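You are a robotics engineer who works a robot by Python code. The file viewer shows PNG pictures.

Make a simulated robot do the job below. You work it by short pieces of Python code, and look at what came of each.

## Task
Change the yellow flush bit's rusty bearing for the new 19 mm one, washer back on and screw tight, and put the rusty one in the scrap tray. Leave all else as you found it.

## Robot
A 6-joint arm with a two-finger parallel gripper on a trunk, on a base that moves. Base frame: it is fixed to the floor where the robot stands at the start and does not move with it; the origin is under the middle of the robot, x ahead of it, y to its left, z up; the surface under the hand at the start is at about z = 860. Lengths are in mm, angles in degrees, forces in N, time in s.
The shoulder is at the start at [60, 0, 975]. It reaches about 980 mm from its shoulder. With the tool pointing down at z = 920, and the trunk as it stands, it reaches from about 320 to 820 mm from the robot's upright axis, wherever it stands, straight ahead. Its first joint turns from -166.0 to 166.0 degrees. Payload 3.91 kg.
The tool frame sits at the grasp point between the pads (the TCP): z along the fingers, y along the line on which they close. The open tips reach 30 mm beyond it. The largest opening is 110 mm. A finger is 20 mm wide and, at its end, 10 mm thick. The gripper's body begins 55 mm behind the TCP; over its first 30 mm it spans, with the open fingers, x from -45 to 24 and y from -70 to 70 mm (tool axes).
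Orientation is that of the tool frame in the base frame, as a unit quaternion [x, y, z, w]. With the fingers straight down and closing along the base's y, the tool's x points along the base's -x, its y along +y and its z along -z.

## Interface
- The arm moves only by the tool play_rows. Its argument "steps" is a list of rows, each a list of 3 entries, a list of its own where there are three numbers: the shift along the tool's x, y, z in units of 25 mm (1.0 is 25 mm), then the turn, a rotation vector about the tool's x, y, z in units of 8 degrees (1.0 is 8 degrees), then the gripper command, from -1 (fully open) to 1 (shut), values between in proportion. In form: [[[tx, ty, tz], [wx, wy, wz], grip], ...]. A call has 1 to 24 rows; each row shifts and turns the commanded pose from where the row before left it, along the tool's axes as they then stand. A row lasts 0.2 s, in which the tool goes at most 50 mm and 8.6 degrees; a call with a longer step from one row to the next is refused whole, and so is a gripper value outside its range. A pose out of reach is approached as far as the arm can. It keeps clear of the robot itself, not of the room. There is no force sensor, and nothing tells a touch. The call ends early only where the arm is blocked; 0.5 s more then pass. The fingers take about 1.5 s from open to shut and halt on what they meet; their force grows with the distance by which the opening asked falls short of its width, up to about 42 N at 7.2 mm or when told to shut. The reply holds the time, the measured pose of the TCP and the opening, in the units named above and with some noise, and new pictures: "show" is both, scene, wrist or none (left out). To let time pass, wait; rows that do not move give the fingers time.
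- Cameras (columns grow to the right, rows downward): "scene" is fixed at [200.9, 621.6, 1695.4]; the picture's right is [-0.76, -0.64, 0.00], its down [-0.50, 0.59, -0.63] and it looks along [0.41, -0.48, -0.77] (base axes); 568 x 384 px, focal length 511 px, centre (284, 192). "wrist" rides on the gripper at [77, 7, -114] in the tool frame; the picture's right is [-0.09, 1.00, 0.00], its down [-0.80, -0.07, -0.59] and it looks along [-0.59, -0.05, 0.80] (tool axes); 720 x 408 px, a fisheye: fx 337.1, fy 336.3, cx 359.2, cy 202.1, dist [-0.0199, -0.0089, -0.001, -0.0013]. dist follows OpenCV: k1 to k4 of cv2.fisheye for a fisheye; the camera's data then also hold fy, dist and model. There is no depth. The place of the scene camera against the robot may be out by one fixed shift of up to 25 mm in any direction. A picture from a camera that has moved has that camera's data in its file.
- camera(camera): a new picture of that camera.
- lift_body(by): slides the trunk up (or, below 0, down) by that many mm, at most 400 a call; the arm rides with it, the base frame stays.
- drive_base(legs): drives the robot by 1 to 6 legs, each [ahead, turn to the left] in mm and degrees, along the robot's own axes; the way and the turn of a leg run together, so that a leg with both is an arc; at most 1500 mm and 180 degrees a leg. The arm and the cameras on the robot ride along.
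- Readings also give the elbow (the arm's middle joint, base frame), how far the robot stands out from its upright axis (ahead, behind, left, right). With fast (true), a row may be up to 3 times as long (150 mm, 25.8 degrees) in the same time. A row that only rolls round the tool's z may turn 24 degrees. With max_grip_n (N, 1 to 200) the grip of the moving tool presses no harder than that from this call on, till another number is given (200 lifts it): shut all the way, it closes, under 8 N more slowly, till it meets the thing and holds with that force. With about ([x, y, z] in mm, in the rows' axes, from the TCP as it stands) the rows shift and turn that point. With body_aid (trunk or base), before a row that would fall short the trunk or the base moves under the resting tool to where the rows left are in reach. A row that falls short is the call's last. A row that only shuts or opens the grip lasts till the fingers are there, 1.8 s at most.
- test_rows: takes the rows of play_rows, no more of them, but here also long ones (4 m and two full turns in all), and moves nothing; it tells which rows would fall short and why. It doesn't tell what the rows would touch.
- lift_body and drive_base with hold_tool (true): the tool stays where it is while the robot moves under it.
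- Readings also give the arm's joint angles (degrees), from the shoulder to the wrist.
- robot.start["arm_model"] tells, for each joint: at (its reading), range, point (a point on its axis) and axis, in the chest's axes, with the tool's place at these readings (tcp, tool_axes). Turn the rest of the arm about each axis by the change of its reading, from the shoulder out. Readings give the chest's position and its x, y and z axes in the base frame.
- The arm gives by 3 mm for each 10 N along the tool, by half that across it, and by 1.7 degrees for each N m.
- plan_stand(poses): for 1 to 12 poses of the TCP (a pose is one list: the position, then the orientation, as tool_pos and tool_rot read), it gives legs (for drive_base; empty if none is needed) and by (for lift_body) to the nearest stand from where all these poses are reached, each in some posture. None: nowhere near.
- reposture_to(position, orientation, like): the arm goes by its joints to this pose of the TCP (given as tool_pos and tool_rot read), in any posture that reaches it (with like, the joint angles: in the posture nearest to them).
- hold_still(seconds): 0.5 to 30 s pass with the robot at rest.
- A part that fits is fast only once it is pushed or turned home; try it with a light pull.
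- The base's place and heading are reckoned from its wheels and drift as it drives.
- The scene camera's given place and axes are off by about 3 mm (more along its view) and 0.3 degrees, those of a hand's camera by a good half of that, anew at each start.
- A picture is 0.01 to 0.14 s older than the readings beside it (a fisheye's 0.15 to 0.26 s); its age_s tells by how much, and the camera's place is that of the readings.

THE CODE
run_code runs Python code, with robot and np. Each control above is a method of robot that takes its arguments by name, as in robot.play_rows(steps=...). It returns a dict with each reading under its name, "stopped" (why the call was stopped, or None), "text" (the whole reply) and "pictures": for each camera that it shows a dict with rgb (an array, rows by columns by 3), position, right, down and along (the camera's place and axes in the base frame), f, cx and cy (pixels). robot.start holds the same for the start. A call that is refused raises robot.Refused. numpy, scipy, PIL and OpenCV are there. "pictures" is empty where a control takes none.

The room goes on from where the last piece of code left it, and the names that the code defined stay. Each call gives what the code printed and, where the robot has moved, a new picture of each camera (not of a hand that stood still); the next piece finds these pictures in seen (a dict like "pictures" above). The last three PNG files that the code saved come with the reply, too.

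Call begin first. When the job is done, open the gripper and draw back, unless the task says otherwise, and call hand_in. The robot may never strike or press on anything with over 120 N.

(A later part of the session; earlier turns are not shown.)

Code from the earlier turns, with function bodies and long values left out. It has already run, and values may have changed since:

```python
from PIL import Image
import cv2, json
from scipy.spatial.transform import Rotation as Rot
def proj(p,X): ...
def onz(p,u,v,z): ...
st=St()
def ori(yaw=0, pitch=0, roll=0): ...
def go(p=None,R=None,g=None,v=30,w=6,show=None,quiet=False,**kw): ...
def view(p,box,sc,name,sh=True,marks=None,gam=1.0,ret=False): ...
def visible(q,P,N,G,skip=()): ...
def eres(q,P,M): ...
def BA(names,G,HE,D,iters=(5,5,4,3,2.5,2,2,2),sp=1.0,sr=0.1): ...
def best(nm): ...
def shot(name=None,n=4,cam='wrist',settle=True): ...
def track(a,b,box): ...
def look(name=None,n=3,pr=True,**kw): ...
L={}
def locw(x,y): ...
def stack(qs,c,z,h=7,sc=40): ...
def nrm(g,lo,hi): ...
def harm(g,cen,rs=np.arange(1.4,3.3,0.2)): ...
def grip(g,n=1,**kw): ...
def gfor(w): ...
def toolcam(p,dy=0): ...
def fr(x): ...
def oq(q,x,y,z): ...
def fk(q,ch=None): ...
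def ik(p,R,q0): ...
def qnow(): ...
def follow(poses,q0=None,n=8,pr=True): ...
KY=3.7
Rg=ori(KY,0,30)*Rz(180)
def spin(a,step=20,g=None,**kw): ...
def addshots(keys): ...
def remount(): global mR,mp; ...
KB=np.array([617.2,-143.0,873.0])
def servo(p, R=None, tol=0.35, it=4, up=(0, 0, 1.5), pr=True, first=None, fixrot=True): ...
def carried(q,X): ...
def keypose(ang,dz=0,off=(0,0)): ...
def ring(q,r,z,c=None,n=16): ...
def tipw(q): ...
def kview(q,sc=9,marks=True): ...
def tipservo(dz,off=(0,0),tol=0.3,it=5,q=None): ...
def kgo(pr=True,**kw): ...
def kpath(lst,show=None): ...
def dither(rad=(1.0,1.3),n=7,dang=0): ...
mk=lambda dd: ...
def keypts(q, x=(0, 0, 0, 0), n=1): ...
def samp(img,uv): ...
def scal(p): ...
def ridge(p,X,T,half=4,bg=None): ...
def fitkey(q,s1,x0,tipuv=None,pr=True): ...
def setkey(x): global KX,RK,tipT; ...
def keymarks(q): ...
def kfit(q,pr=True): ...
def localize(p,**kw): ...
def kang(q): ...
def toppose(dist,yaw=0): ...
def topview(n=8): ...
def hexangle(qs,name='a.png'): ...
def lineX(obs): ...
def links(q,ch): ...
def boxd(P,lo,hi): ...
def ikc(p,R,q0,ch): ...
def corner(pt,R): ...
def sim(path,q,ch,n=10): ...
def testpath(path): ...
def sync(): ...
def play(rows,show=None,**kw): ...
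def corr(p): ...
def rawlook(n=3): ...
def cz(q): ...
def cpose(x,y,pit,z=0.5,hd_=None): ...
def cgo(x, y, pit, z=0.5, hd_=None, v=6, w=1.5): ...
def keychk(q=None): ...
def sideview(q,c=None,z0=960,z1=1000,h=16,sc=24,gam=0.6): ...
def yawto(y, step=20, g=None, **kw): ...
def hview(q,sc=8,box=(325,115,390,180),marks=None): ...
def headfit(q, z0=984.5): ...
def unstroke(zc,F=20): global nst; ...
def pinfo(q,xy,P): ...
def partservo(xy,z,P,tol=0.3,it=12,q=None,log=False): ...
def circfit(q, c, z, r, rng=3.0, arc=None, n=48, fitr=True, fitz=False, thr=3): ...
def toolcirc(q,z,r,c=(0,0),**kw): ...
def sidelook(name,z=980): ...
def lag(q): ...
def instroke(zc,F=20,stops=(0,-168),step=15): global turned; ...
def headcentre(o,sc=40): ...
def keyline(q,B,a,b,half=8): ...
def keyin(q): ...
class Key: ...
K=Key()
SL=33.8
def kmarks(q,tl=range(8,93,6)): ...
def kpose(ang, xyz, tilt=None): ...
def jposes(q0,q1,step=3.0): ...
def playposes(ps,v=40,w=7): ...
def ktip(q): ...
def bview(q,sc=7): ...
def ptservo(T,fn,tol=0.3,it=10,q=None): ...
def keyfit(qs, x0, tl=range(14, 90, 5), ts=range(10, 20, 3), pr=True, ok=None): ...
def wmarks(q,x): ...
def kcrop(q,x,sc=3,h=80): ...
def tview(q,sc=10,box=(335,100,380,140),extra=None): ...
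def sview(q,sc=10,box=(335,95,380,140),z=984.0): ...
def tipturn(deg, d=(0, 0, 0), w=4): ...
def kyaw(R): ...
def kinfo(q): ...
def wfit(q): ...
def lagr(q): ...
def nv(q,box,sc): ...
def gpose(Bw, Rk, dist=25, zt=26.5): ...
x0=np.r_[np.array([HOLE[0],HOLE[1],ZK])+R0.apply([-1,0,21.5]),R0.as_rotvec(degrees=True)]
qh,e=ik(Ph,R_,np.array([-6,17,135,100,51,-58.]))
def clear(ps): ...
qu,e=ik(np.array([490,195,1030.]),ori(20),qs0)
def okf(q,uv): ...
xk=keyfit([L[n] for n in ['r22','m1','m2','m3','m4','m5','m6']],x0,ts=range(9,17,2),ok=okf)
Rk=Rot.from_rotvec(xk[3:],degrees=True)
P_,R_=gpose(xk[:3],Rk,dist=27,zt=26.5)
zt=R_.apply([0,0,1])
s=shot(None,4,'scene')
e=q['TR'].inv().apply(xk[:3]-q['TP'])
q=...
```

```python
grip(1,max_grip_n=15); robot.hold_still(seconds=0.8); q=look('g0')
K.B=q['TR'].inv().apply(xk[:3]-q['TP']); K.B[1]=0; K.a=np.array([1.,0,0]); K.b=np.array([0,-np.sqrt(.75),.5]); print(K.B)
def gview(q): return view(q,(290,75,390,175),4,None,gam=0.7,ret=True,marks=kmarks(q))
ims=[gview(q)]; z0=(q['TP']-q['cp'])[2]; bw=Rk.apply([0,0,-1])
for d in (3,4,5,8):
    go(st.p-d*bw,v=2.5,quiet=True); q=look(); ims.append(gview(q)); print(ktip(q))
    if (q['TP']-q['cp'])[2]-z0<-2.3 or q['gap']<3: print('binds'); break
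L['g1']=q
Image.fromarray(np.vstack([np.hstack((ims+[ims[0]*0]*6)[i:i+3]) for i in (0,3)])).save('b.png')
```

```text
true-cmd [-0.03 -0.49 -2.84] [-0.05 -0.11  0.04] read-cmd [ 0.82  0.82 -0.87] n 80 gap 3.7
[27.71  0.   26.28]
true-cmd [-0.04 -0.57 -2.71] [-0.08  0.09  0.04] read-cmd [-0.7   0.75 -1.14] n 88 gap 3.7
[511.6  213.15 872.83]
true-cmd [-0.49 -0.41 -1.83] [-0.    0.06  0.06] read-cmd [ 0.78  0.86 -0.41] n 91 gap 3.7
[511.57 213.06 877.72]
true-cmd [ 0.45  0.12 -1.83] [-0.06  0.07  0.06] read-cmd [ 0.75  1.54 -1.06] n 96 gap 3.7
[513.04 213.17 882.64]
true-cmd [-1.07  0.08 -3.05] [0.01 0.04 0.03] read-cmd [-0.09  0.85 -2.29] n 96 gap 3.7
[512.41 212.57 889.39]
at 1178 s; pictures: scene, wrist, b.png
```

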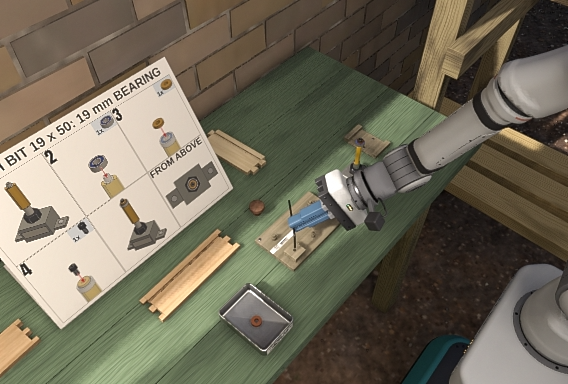

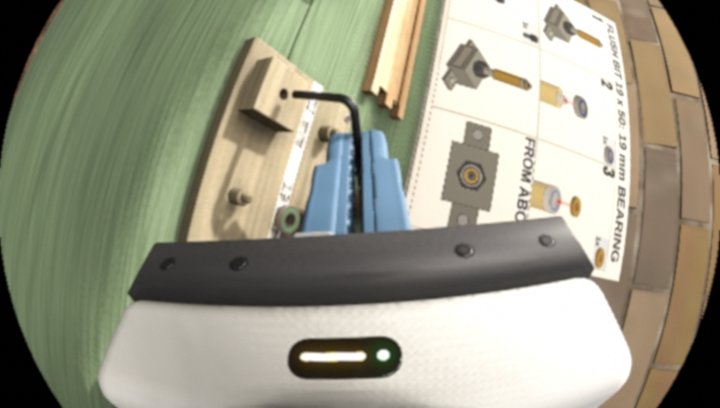

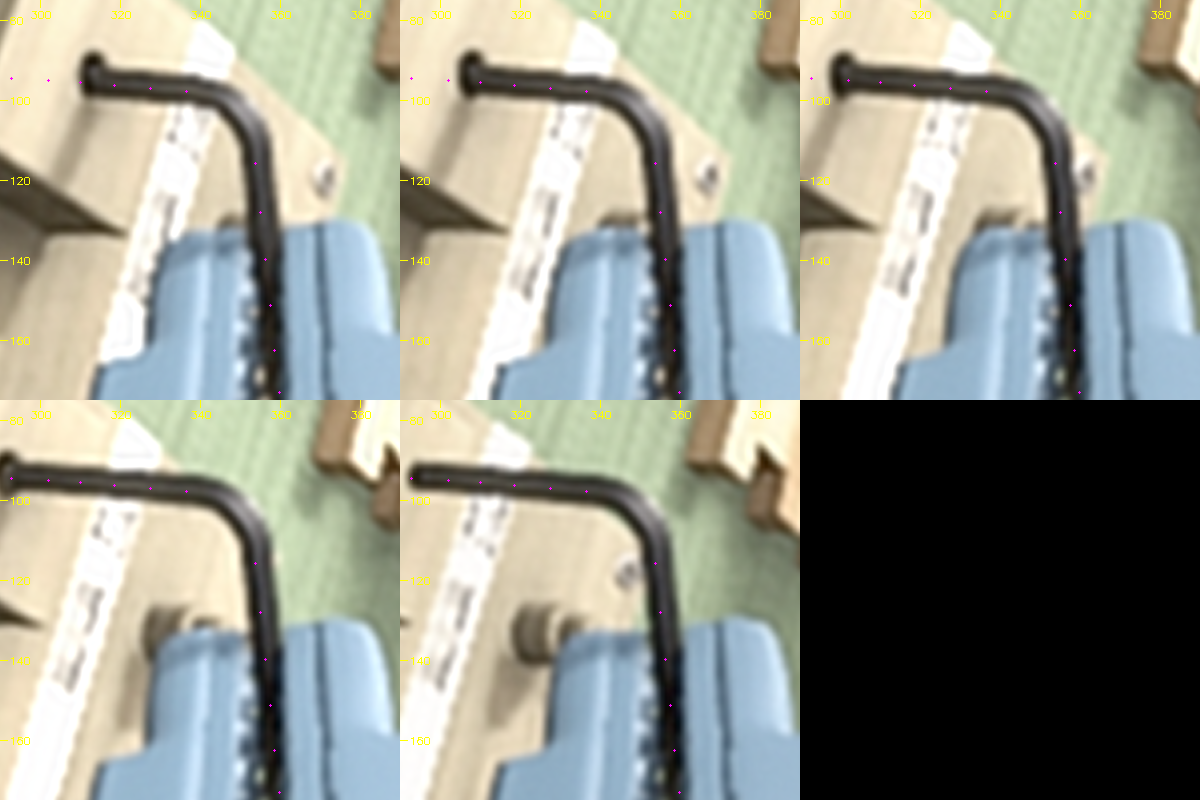

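```python
go(st.p+[0,0,60],v=10,quiet=True)
ph,Rh=fk(qh); go(ph,Rh,v=10,w=3,quiet=True); print(qnow())
playposes(jposes(qh,qu,step=2.5),v=15,w=4); q=look('g2'); print(qnow())
Image.fromarray(gview(q)).save('b.png')
KB_=np.array(KB,float); print(KB_,KY)
Pr=KB_-Rg.apply(K.B); print(Pr,Rg.apply(K.a),Rg.apply(K.b))
follow([([520,150,1070],ori(20)),([520,150,1070],ori(-70)),([520,150,1070],ori(-140)),([530,-150,1070],ori(-140)),(Pr+[0,0,120],Rg),(Pr,Rg)])
```

```text
[ -3.2   2.4 137.2 101.9  40.  -33.8]
t 1189.7 pos [490.0, 195.3, 1028.2] err [ 0.   0.3 -1.8] rerr [ 0.13 -0.09 -0.08] gap 3.7 q [-24.5, 12.1, 0.0, 103.2, 0.0, 64.4, 4.5]
true-cmd [ 0.19  0.26 -0.97] [ 0.1  -0.16 -0.03] read-cmd [ 0.3  0.4 -2.1] n 232 gap 3.7
[-24.4  12.2 103.2   0.   64.4   4.4]
[ 617.2 -143.   873. ] 3.7
[ 590.4  -157.9   895.76] [1.   0.06 0.  ] [-0.06  1.   -0.  ]
[ 520  150 1070] [-18.  12.  97.   0.  71.  -2.] min|j5| 64.0 maxstep 1.0 e 0.0
[ 520  150 1070] [-18.  12.  97.   0.  71.  88.] min|j5| 71.0 maxstep 11.0 e 0.0
[ 520  150 1070] [-18.  12.  97.   0.  71. 158.] min|j5| 71.0 maxstep 9.0 e 0.0
[ 530 -150 1070] [ 18.  14.  95.   0.  72. 122.] min|j5| 70.0 maxstep 5.0 e 0.0
[ 590. -158. 1016.] [ 26.  31.  81.  26.  84. 144.] min|j5| 72.0 maxstep 3.0 e 0.0
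[ 590. -158.  896.] [ 26.  39.  88.  27.  71. 137.] min|j5| 71.0 maxstep 2.0 e 0.0
at 1190 s; pictures: scene, wrist, b.png
```

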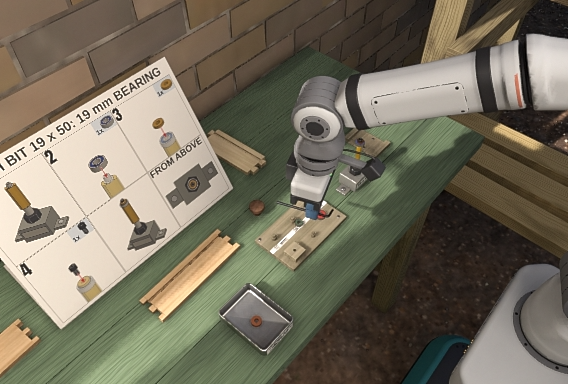

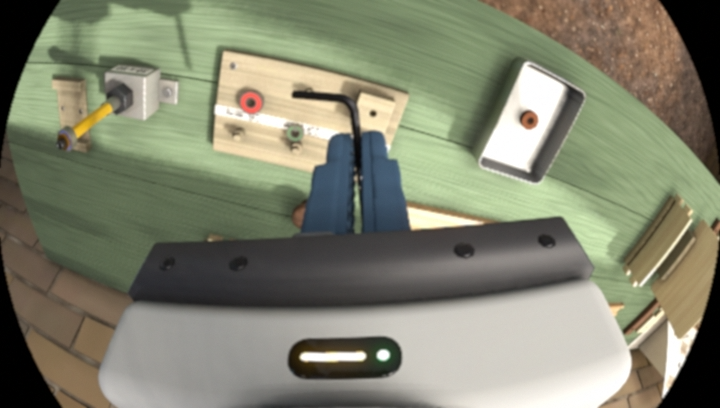

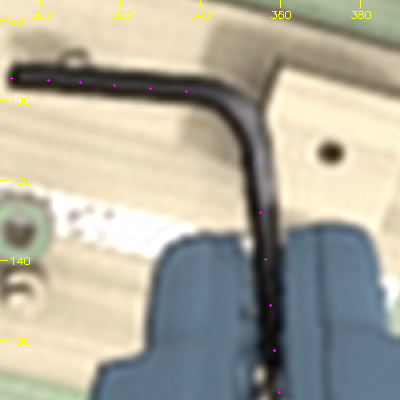

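```python
go([520,150,1070],ori(20),v=12,quiet=True)
yawto(-140,step=6); q=look('g3')
go([530,-150,1070],ori(-140),v=14,quiet=True)
go(Pr+[0,0,120],Rg,v=10,w=3,quiet=True); q=look('g4')
go(Pr+[0,0,30]-(q['TP']-q['cp']),Rg,v=10,quiet=True); q=look('g5'); print(qnow())
KT=np.array([KB_-t*Rg.apply(K.a) for t in range(8,93,6)]+[KB_+t*Rg.apply(K.b) for t in range(8,34,5)])
view(q,(260,40,460,240),4,'b.png',gam=0.7,marks=np.vstack([kmarks(q),proj(q,KT)]))
s=shot(None,4,'scene'); view(s,(320,70,420,200),7,'s.png')
```

```text
true-cmd [ 0.35  0.25 -0.22] [-0.19  0.07 -0.09] read-cmd [ 0.   0.9 -0.3] n 272 gap 3.7
true-cmd [-0.49  0.36 -0.34] [-0.12 -0.1   0.03] read-cmd [ 1.2   1.7  -0.96] n 267 gap 3.7
true-cmd [-0.02  1.35 -0.02] [-0.1  -0.21  0.12] read-cmd [1.51 2.16 1.7 ] n 239 gap 3.7
[ 25.6  36.2  87.1  26.9  74.2 139.1]
at 1211 s; pictures: scene, wrist, b.png, s.png
```

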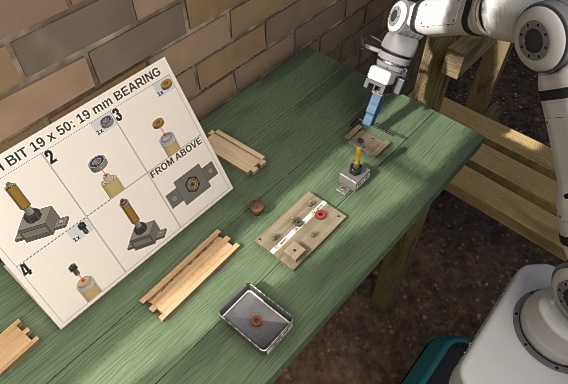

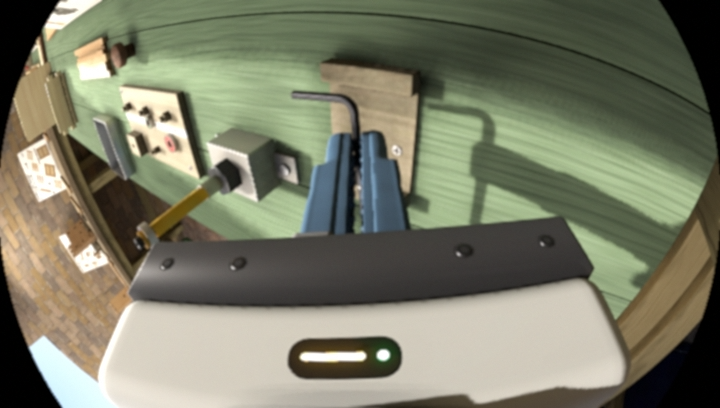

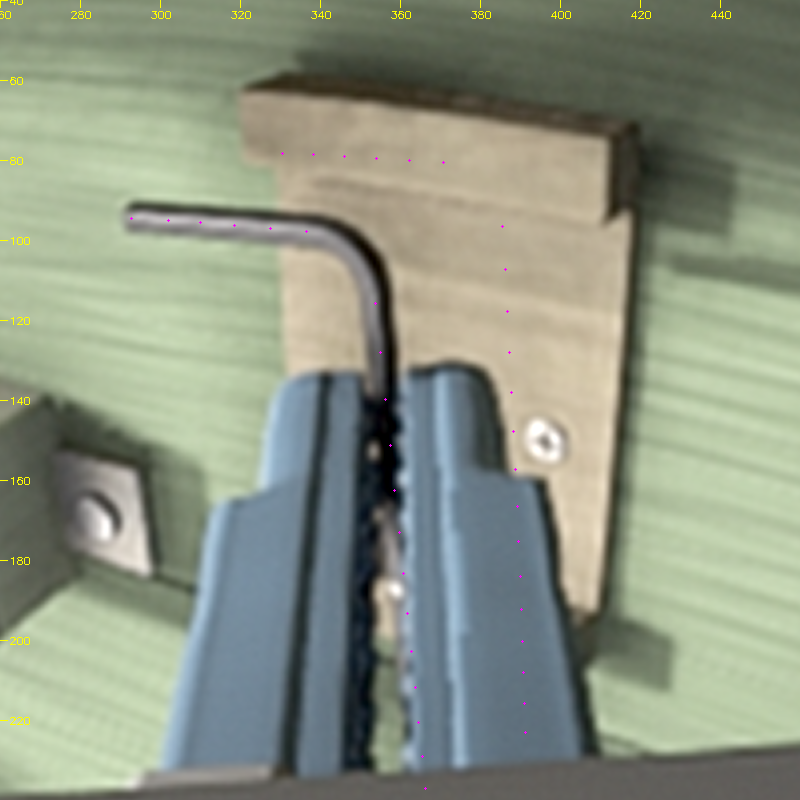

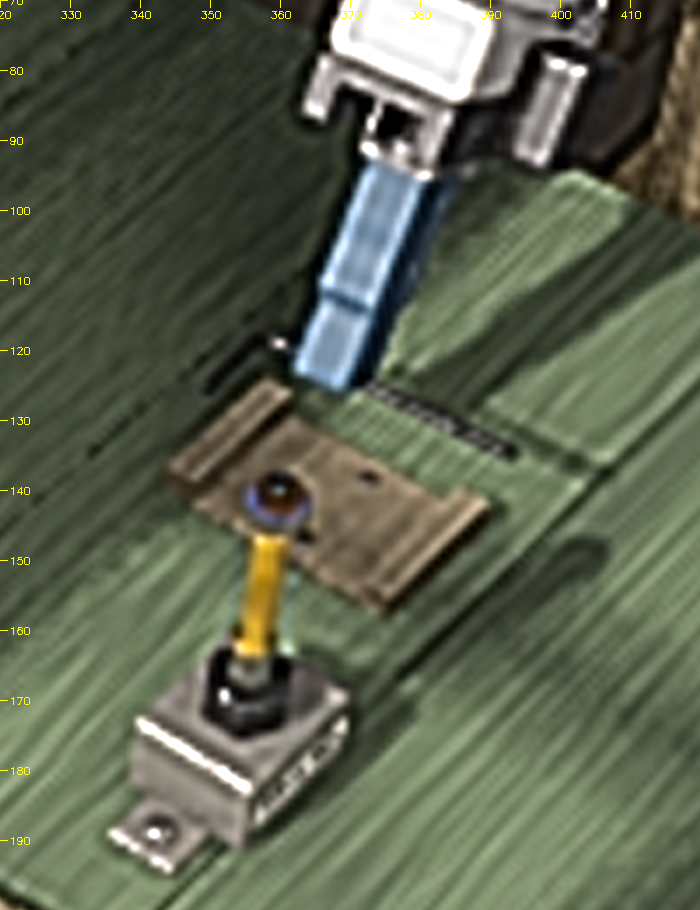

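```python
for uv in [(320.5,62.5),(412,74.5),(411,95.5),(321,80)]: print(onz(q,uv[0],uv[1],871))
print(onz(q,396,150,863))
go(Pr+[0,0,6]-(q['TP']-q['cp']),Rg,v=5,quiet=True); q=look('g6'); print(q['TP']+q['TR'].apply(K.B), q['TR'].apply(K.a),q['TR'].apply(K.b))
view(q,(260,40,460,240),4,'b.png',gam=0.7,marks=np.vstack([kmarks(q),proj(q,KT)]))
s=shot(None,4,'scene'); s0=robot.start['pictures']['scene']
Image.fromarray(np.hstack([view(p_,(335,105,405,170),9,None,ret=True) for p_ in (s0,s)])).save('s.png')
```

```text
[ 623.18 -102.47  871.  ]
[ 622.67 -156.76  871.  ]
[ 611.47 -156.63  871.  ]
[ 612.5  -101.89  871.  ]
[ 572.98 -145.77  863.  ]
true-cmd [-0.12  0.69 -0.11] [-0.07 -0.2   0.08] read-cmd [ 0.98  1.35 -0.48] n 244 gap 3.7
[ 617.16 -143.65  878.98] [1.   0.07 0.  ] [-0.07  1.   -0.  ]
at 1213 s; pictures: scene, wrist, b.png, s.png
```

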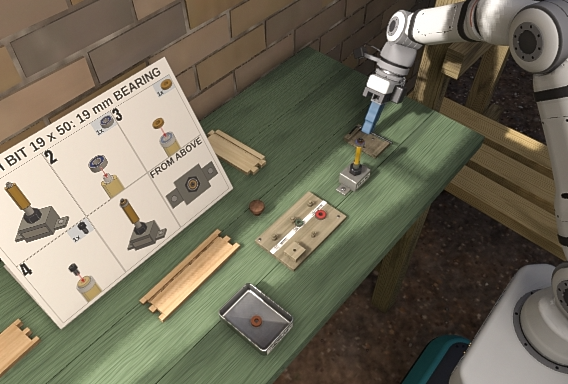

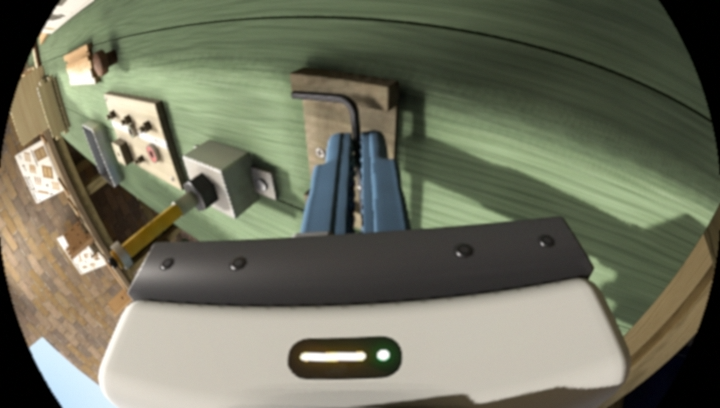

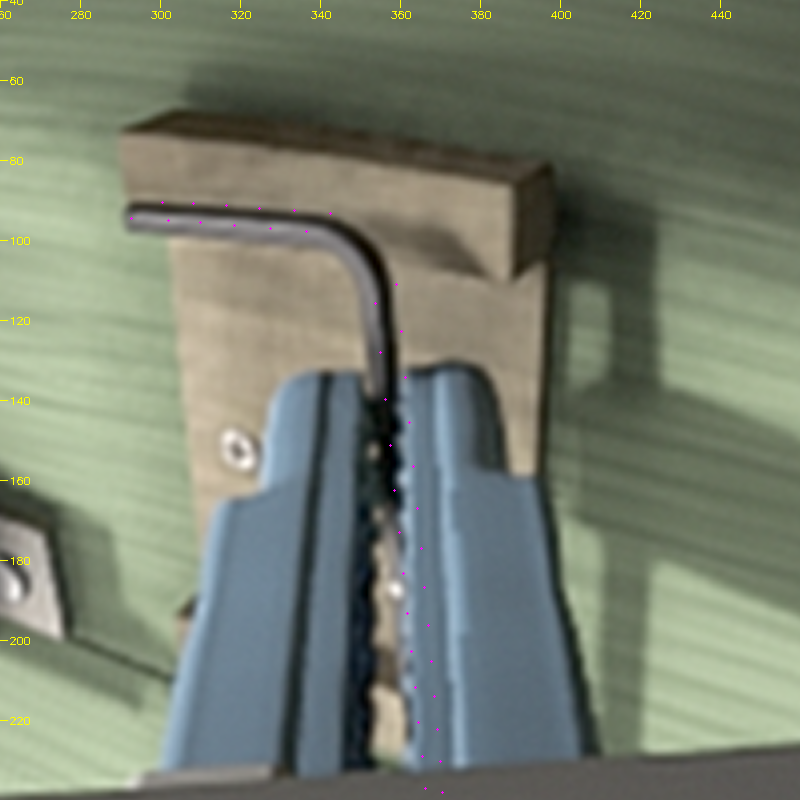

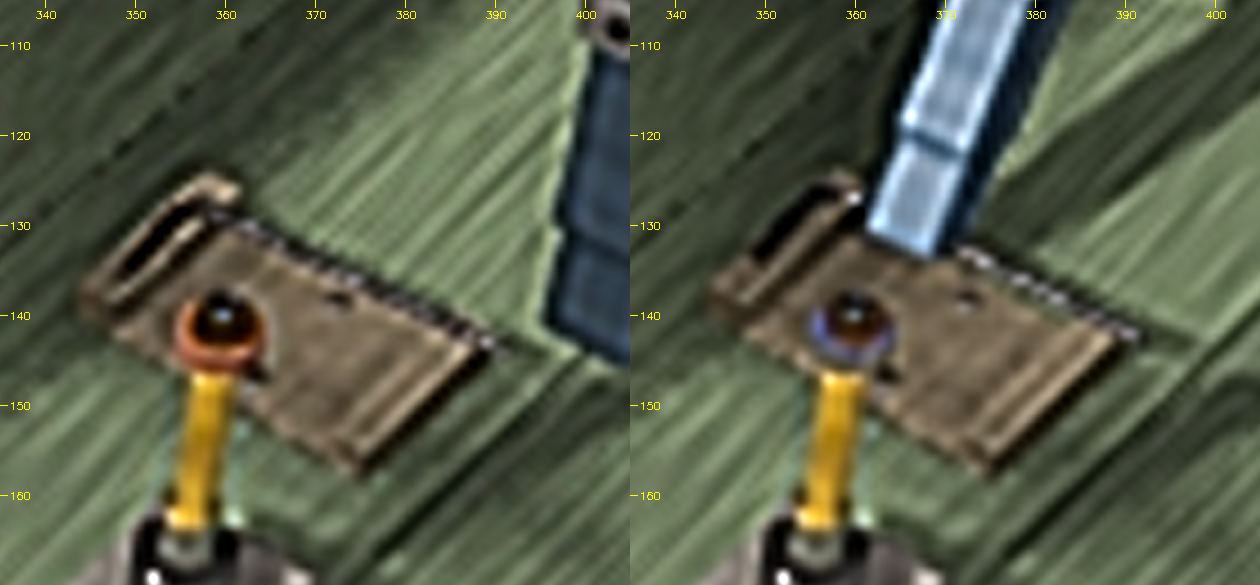

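```python
def kb(q): return q['TP']+q['TR'].apply(K.B)
go(st.p+np.array([618.0,-142.3,875.0])-kb(q),v=2.5,quiet=True); q=look('g7'); print(kb(q)); z0=(q['TP']-q['cp'])[2]
for i in range(3):
    if kb(q)[2]<873.6 or (q['TP']-q['cp'])[2]-z0>0.9: break
    go(st.p+[0,0,-1.2],v=2,quiet=True); q=look('g8'); print(kb(q))
ims=[view(q,(280,60,410,240),4,None,gam=0.7,marks=kmarks(q),ret=True)]
grip(gfor(8)); robot.hold_still(seconds=0.8); q=look('g9'); ims.append(view(q,(280,60,410,240),4,None,gam=0.7,marks=kmarks(q),ret=True))
Image.fromarray(np.hstack(ims)).save('b.png')
s=shot(None,4,'scene')
Image.fromarray(np.hstack([view(p_,(335,105,405,170),9,None,ret=True) for p_ in (s0,s)])).save('s.png')
```

```text
true-cmd [-0.57  1.45 -0.51] [-0.06 -0.19  0.11] read-cmd [ 0.74  2.61 -0.2 ] n 236 gap 3.7
[ 617.54 -141.53  874.6 ]
true-cmd [-0.35  1.36 -0.09] [-0.08 -0.08  0.15] read-cmd [1.04 1.21 0.8 ] n 238 gap 3.7
[ 617.7  -141.61  873.76]
true-cmd [-0.36  1.41  0.74] [-0.04 -0.04  0.14] read-cmd [1.04 1.11 1.6 ] n 240 gap 3.7
[ 617.68 -141.54  873.38]
true-cmd [-0.52  1.5   0.43] [ 0.11 -0.03  0.14] read-cmd [0.94 2.21 1.  ] n 240 gap 8.7
at 1219 s; pictures: scene, wrist, b.png, s.png
```

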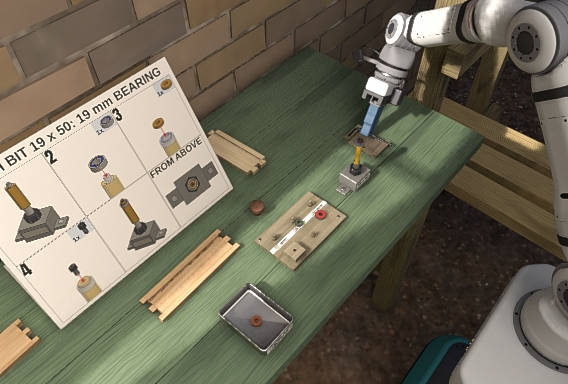

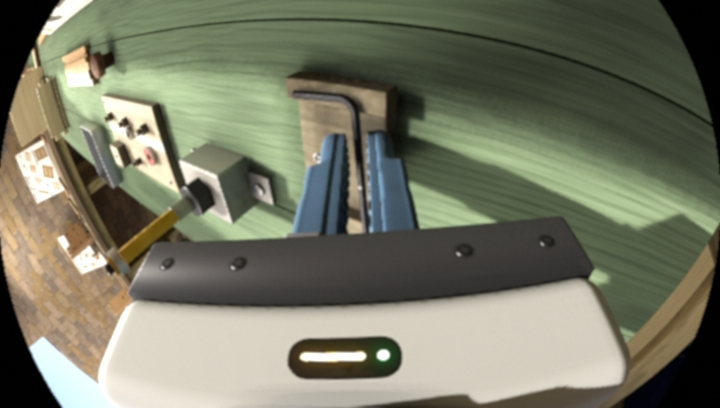

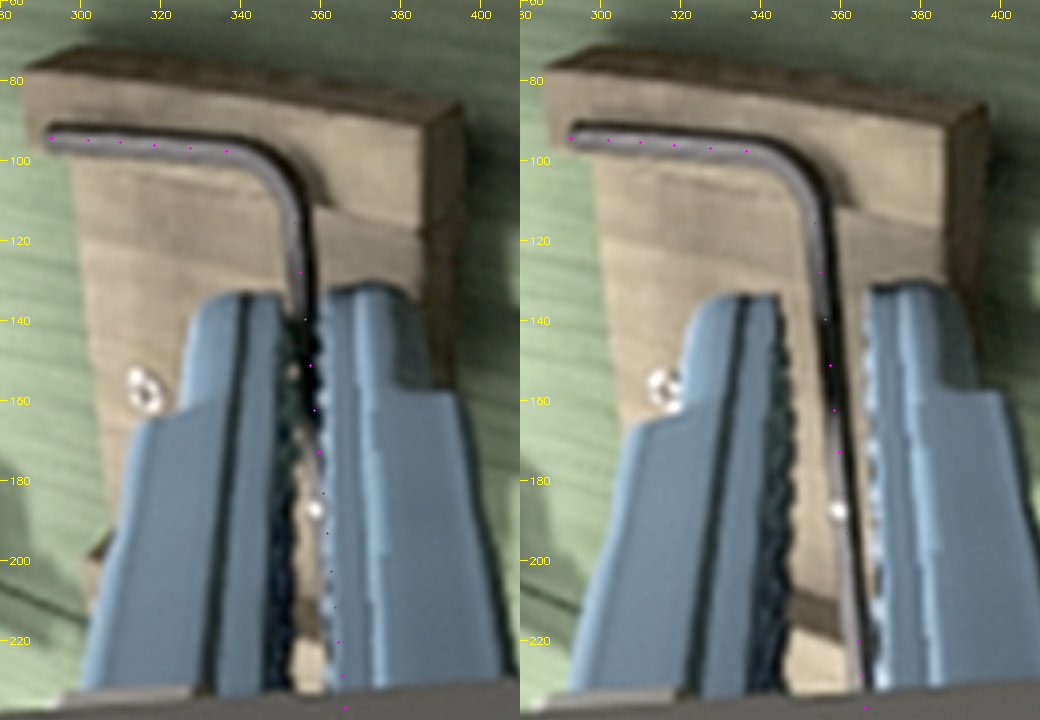

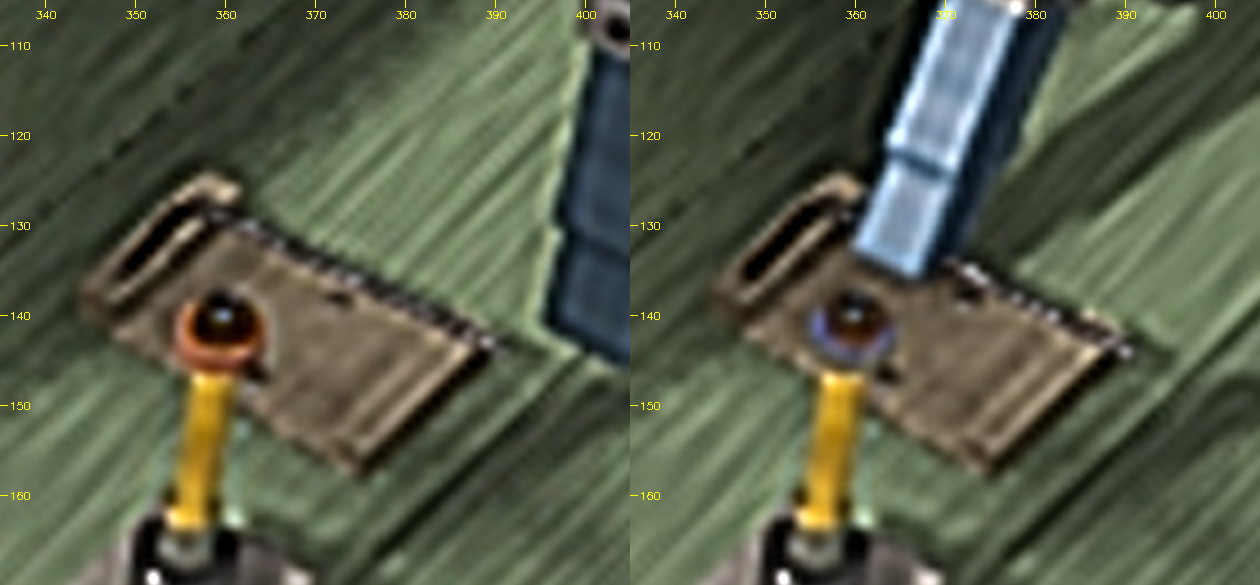

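```python
zt=st.R.apply([0,0,1]); go(st.p-20*zt,v=5,quiet=True); q=look('g10')
view(q,(260,40,460,240),4,'b.png',gam=0.7,marks=proj(q,KT))
go(st.p+[0,0,100],v=20,quiet=True)
go([530,-150,1070],ori(-140),v=20,quiet=True); q=look('g11'); print(qnow())
print([k for k in L if 'side' in k or k.startswith('s')])
```

```text
true-cmd [ 0.4   0.1  -0.77] [-0.06 -0.05  0.11] read-cmd [ 1.89  2.29 -1.92] n 244 gap 9.1
true-cmd [ 0.42  2.75 -1.84] [-0.04  0.11 -0.08] read-cmd [ 2.1  3.1 -1.9] n 54 gap 9.1
[ 17.2  13.7  94.8  -0.1  71.7 122.9]
['side0', 'sh0', 'sh1', 'scrpark', 'side1', 's0', 's1', 's2', 's3', 'side2', 'sc0']
at 1224 s; pictures: scene, wrist, b.png
```

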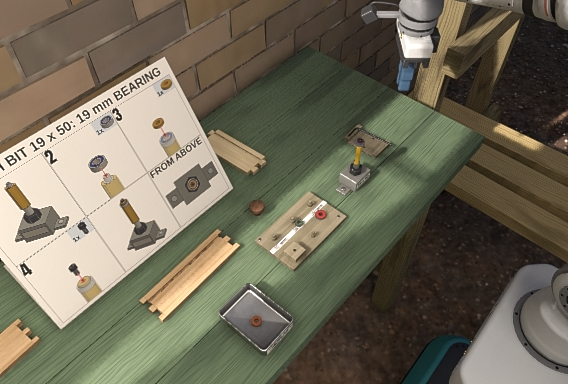

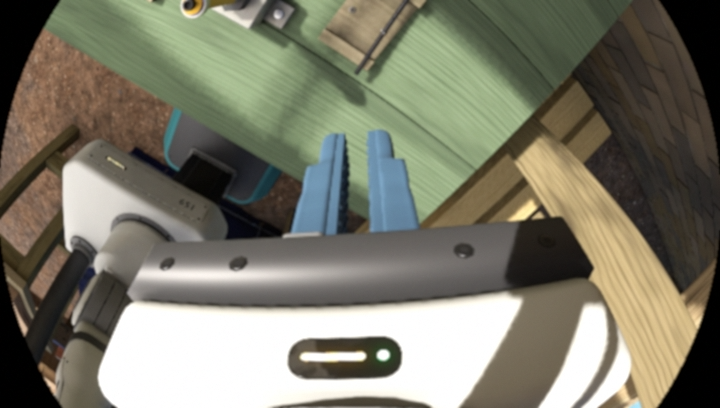

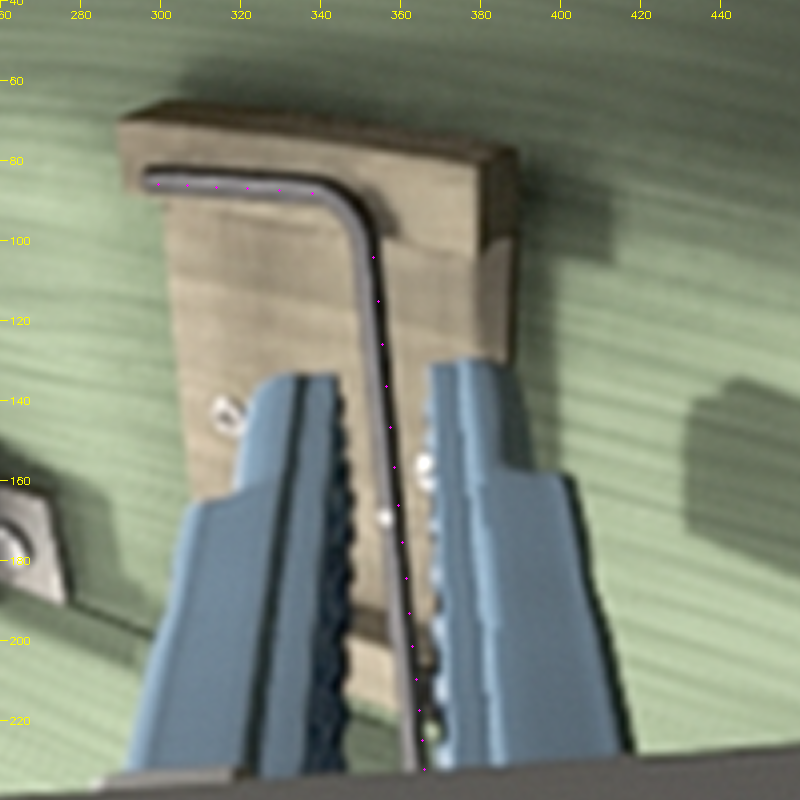

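```python
yawto(0,step=15)
o=sidelook('side3')
os_=[sideview(L[n],z0=962,z1=992) for n in ('side0','side2')]+[o]
Image.fromarray(np.hstack(os_)).save('b.png'); print([x.shape for x in os_])
```

```text
true-cmd [ 0.7   0.75 -1.56] [-0.24  0.11  0.17] read-cmd [ 1.75  0.49 -0.95] n 155 gap 109.9
cam [ 449.09 -110.32  979.87]
[(720, 768, 3), (720, 768, 3), (720, 768, 3)]
at 1238 s; pictures: scene, wrist
```

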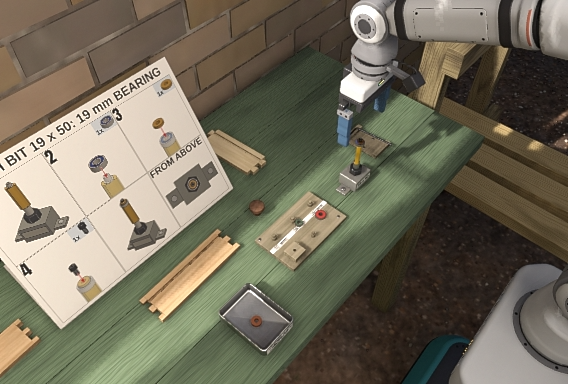

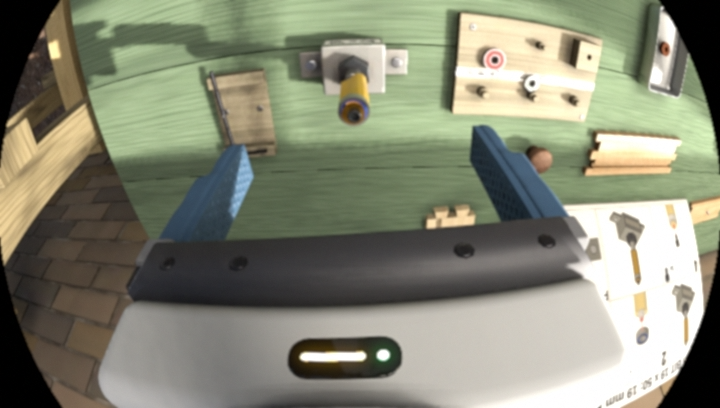

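```python
Image.fromarray(cv2.resize(np.hstack(os_),None,fx=0.6,fy=0.6,interpolation=cv2.INTER_AREA)).save('b.png')
go([450,-20,1130],v=25,quiet=True)
s=shot(None,4,'scene')
Image.fromarray(np.hstack([view(p_,(205,115,405,365),3.5,None,ret=True) for p_ in (s0,s)])).save('s.png')
Image.fromarray(np.hstack([np.asarray(s0['rgb']),np.clip(s['img'],0,255).astype(np.uint8)])).save('w.png')
```

```text
at 1240 s; pictures: scene, wrist, b.png, s.png, w.png
```

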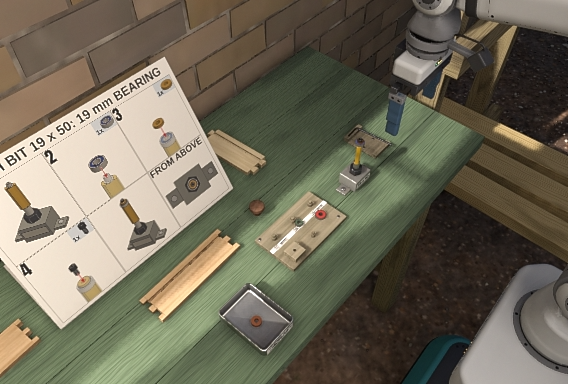

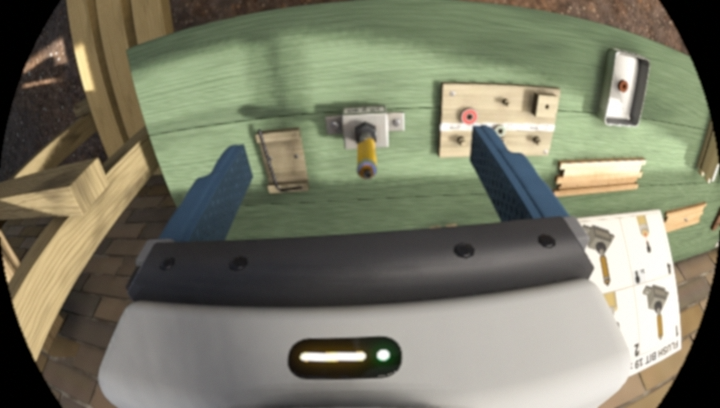

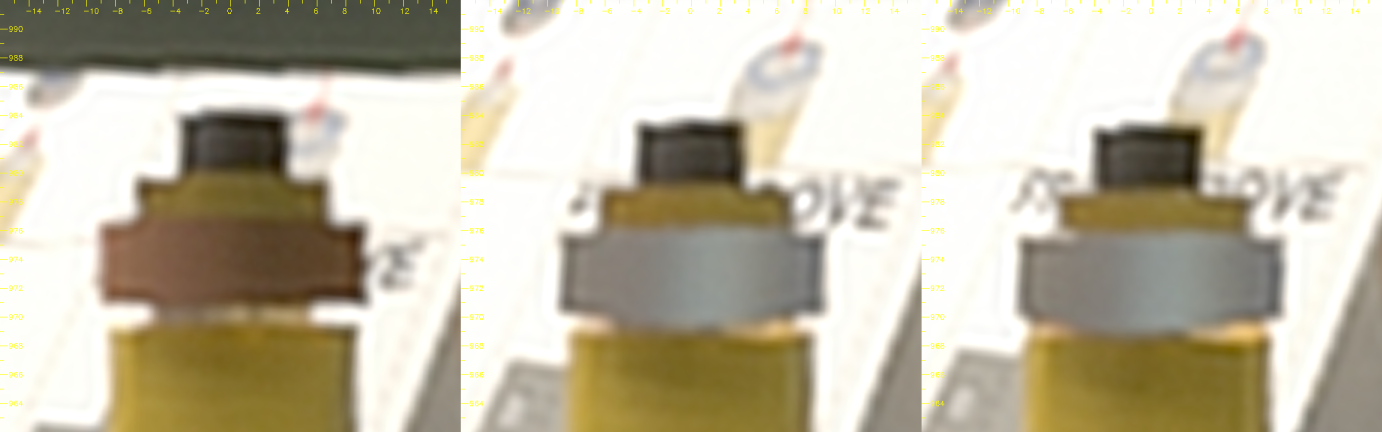

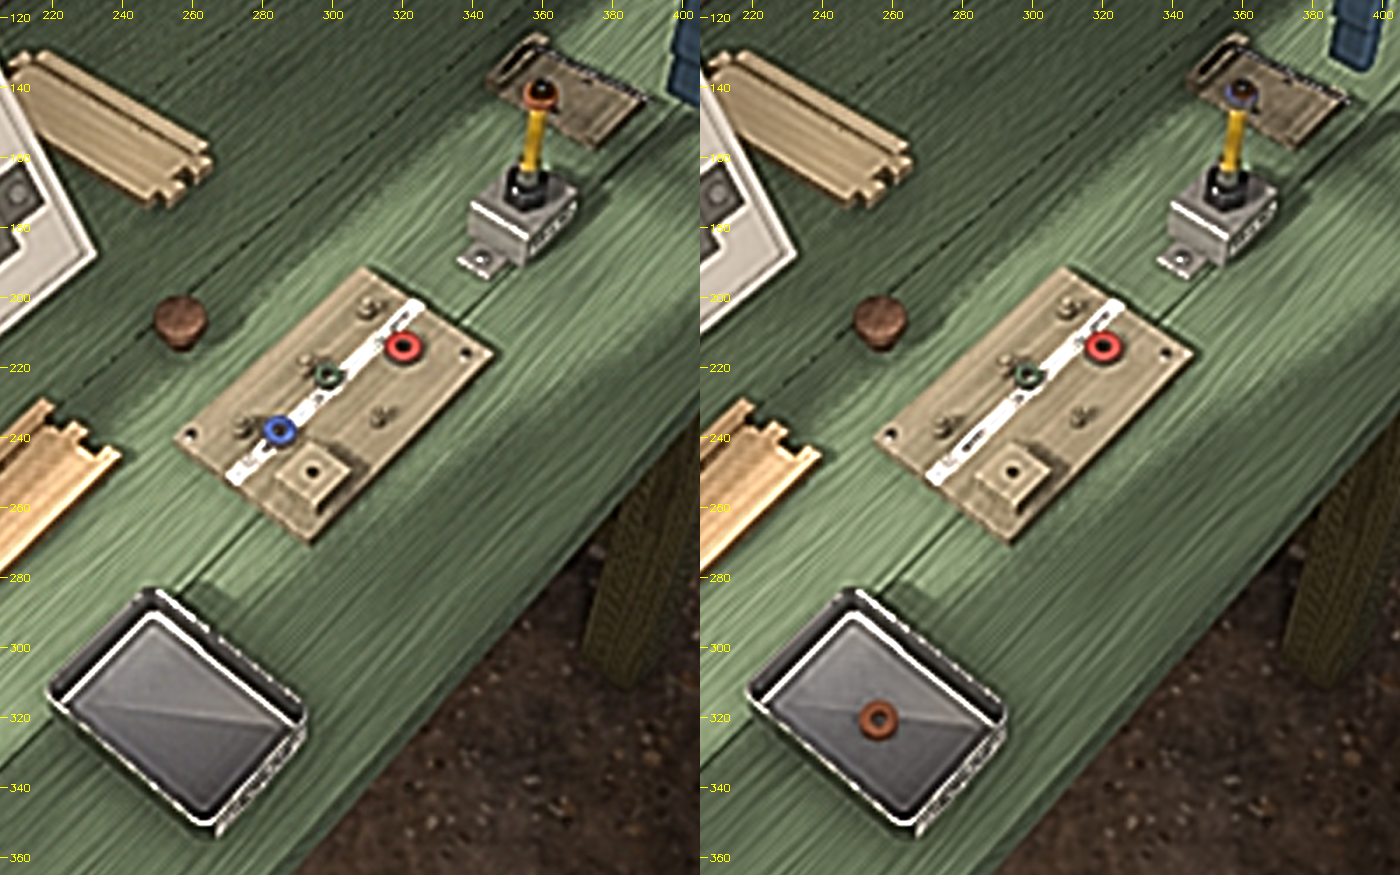

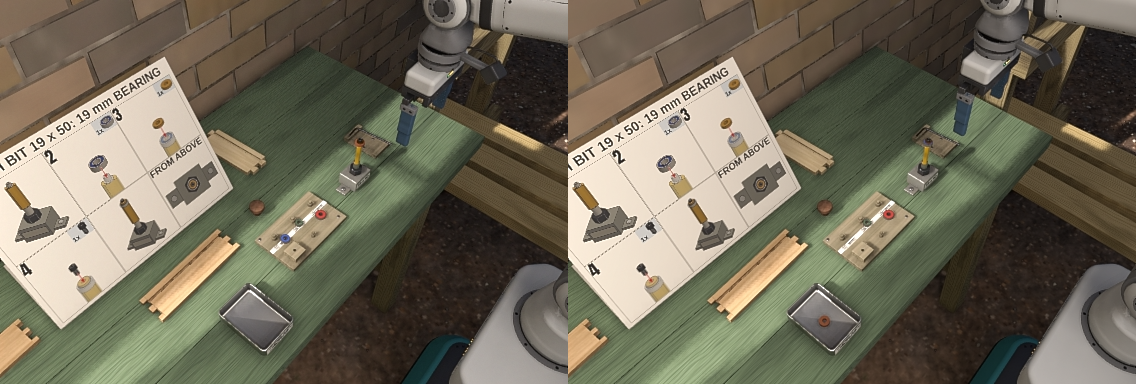

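Request:
hand_in()

```text
Handed in.
```

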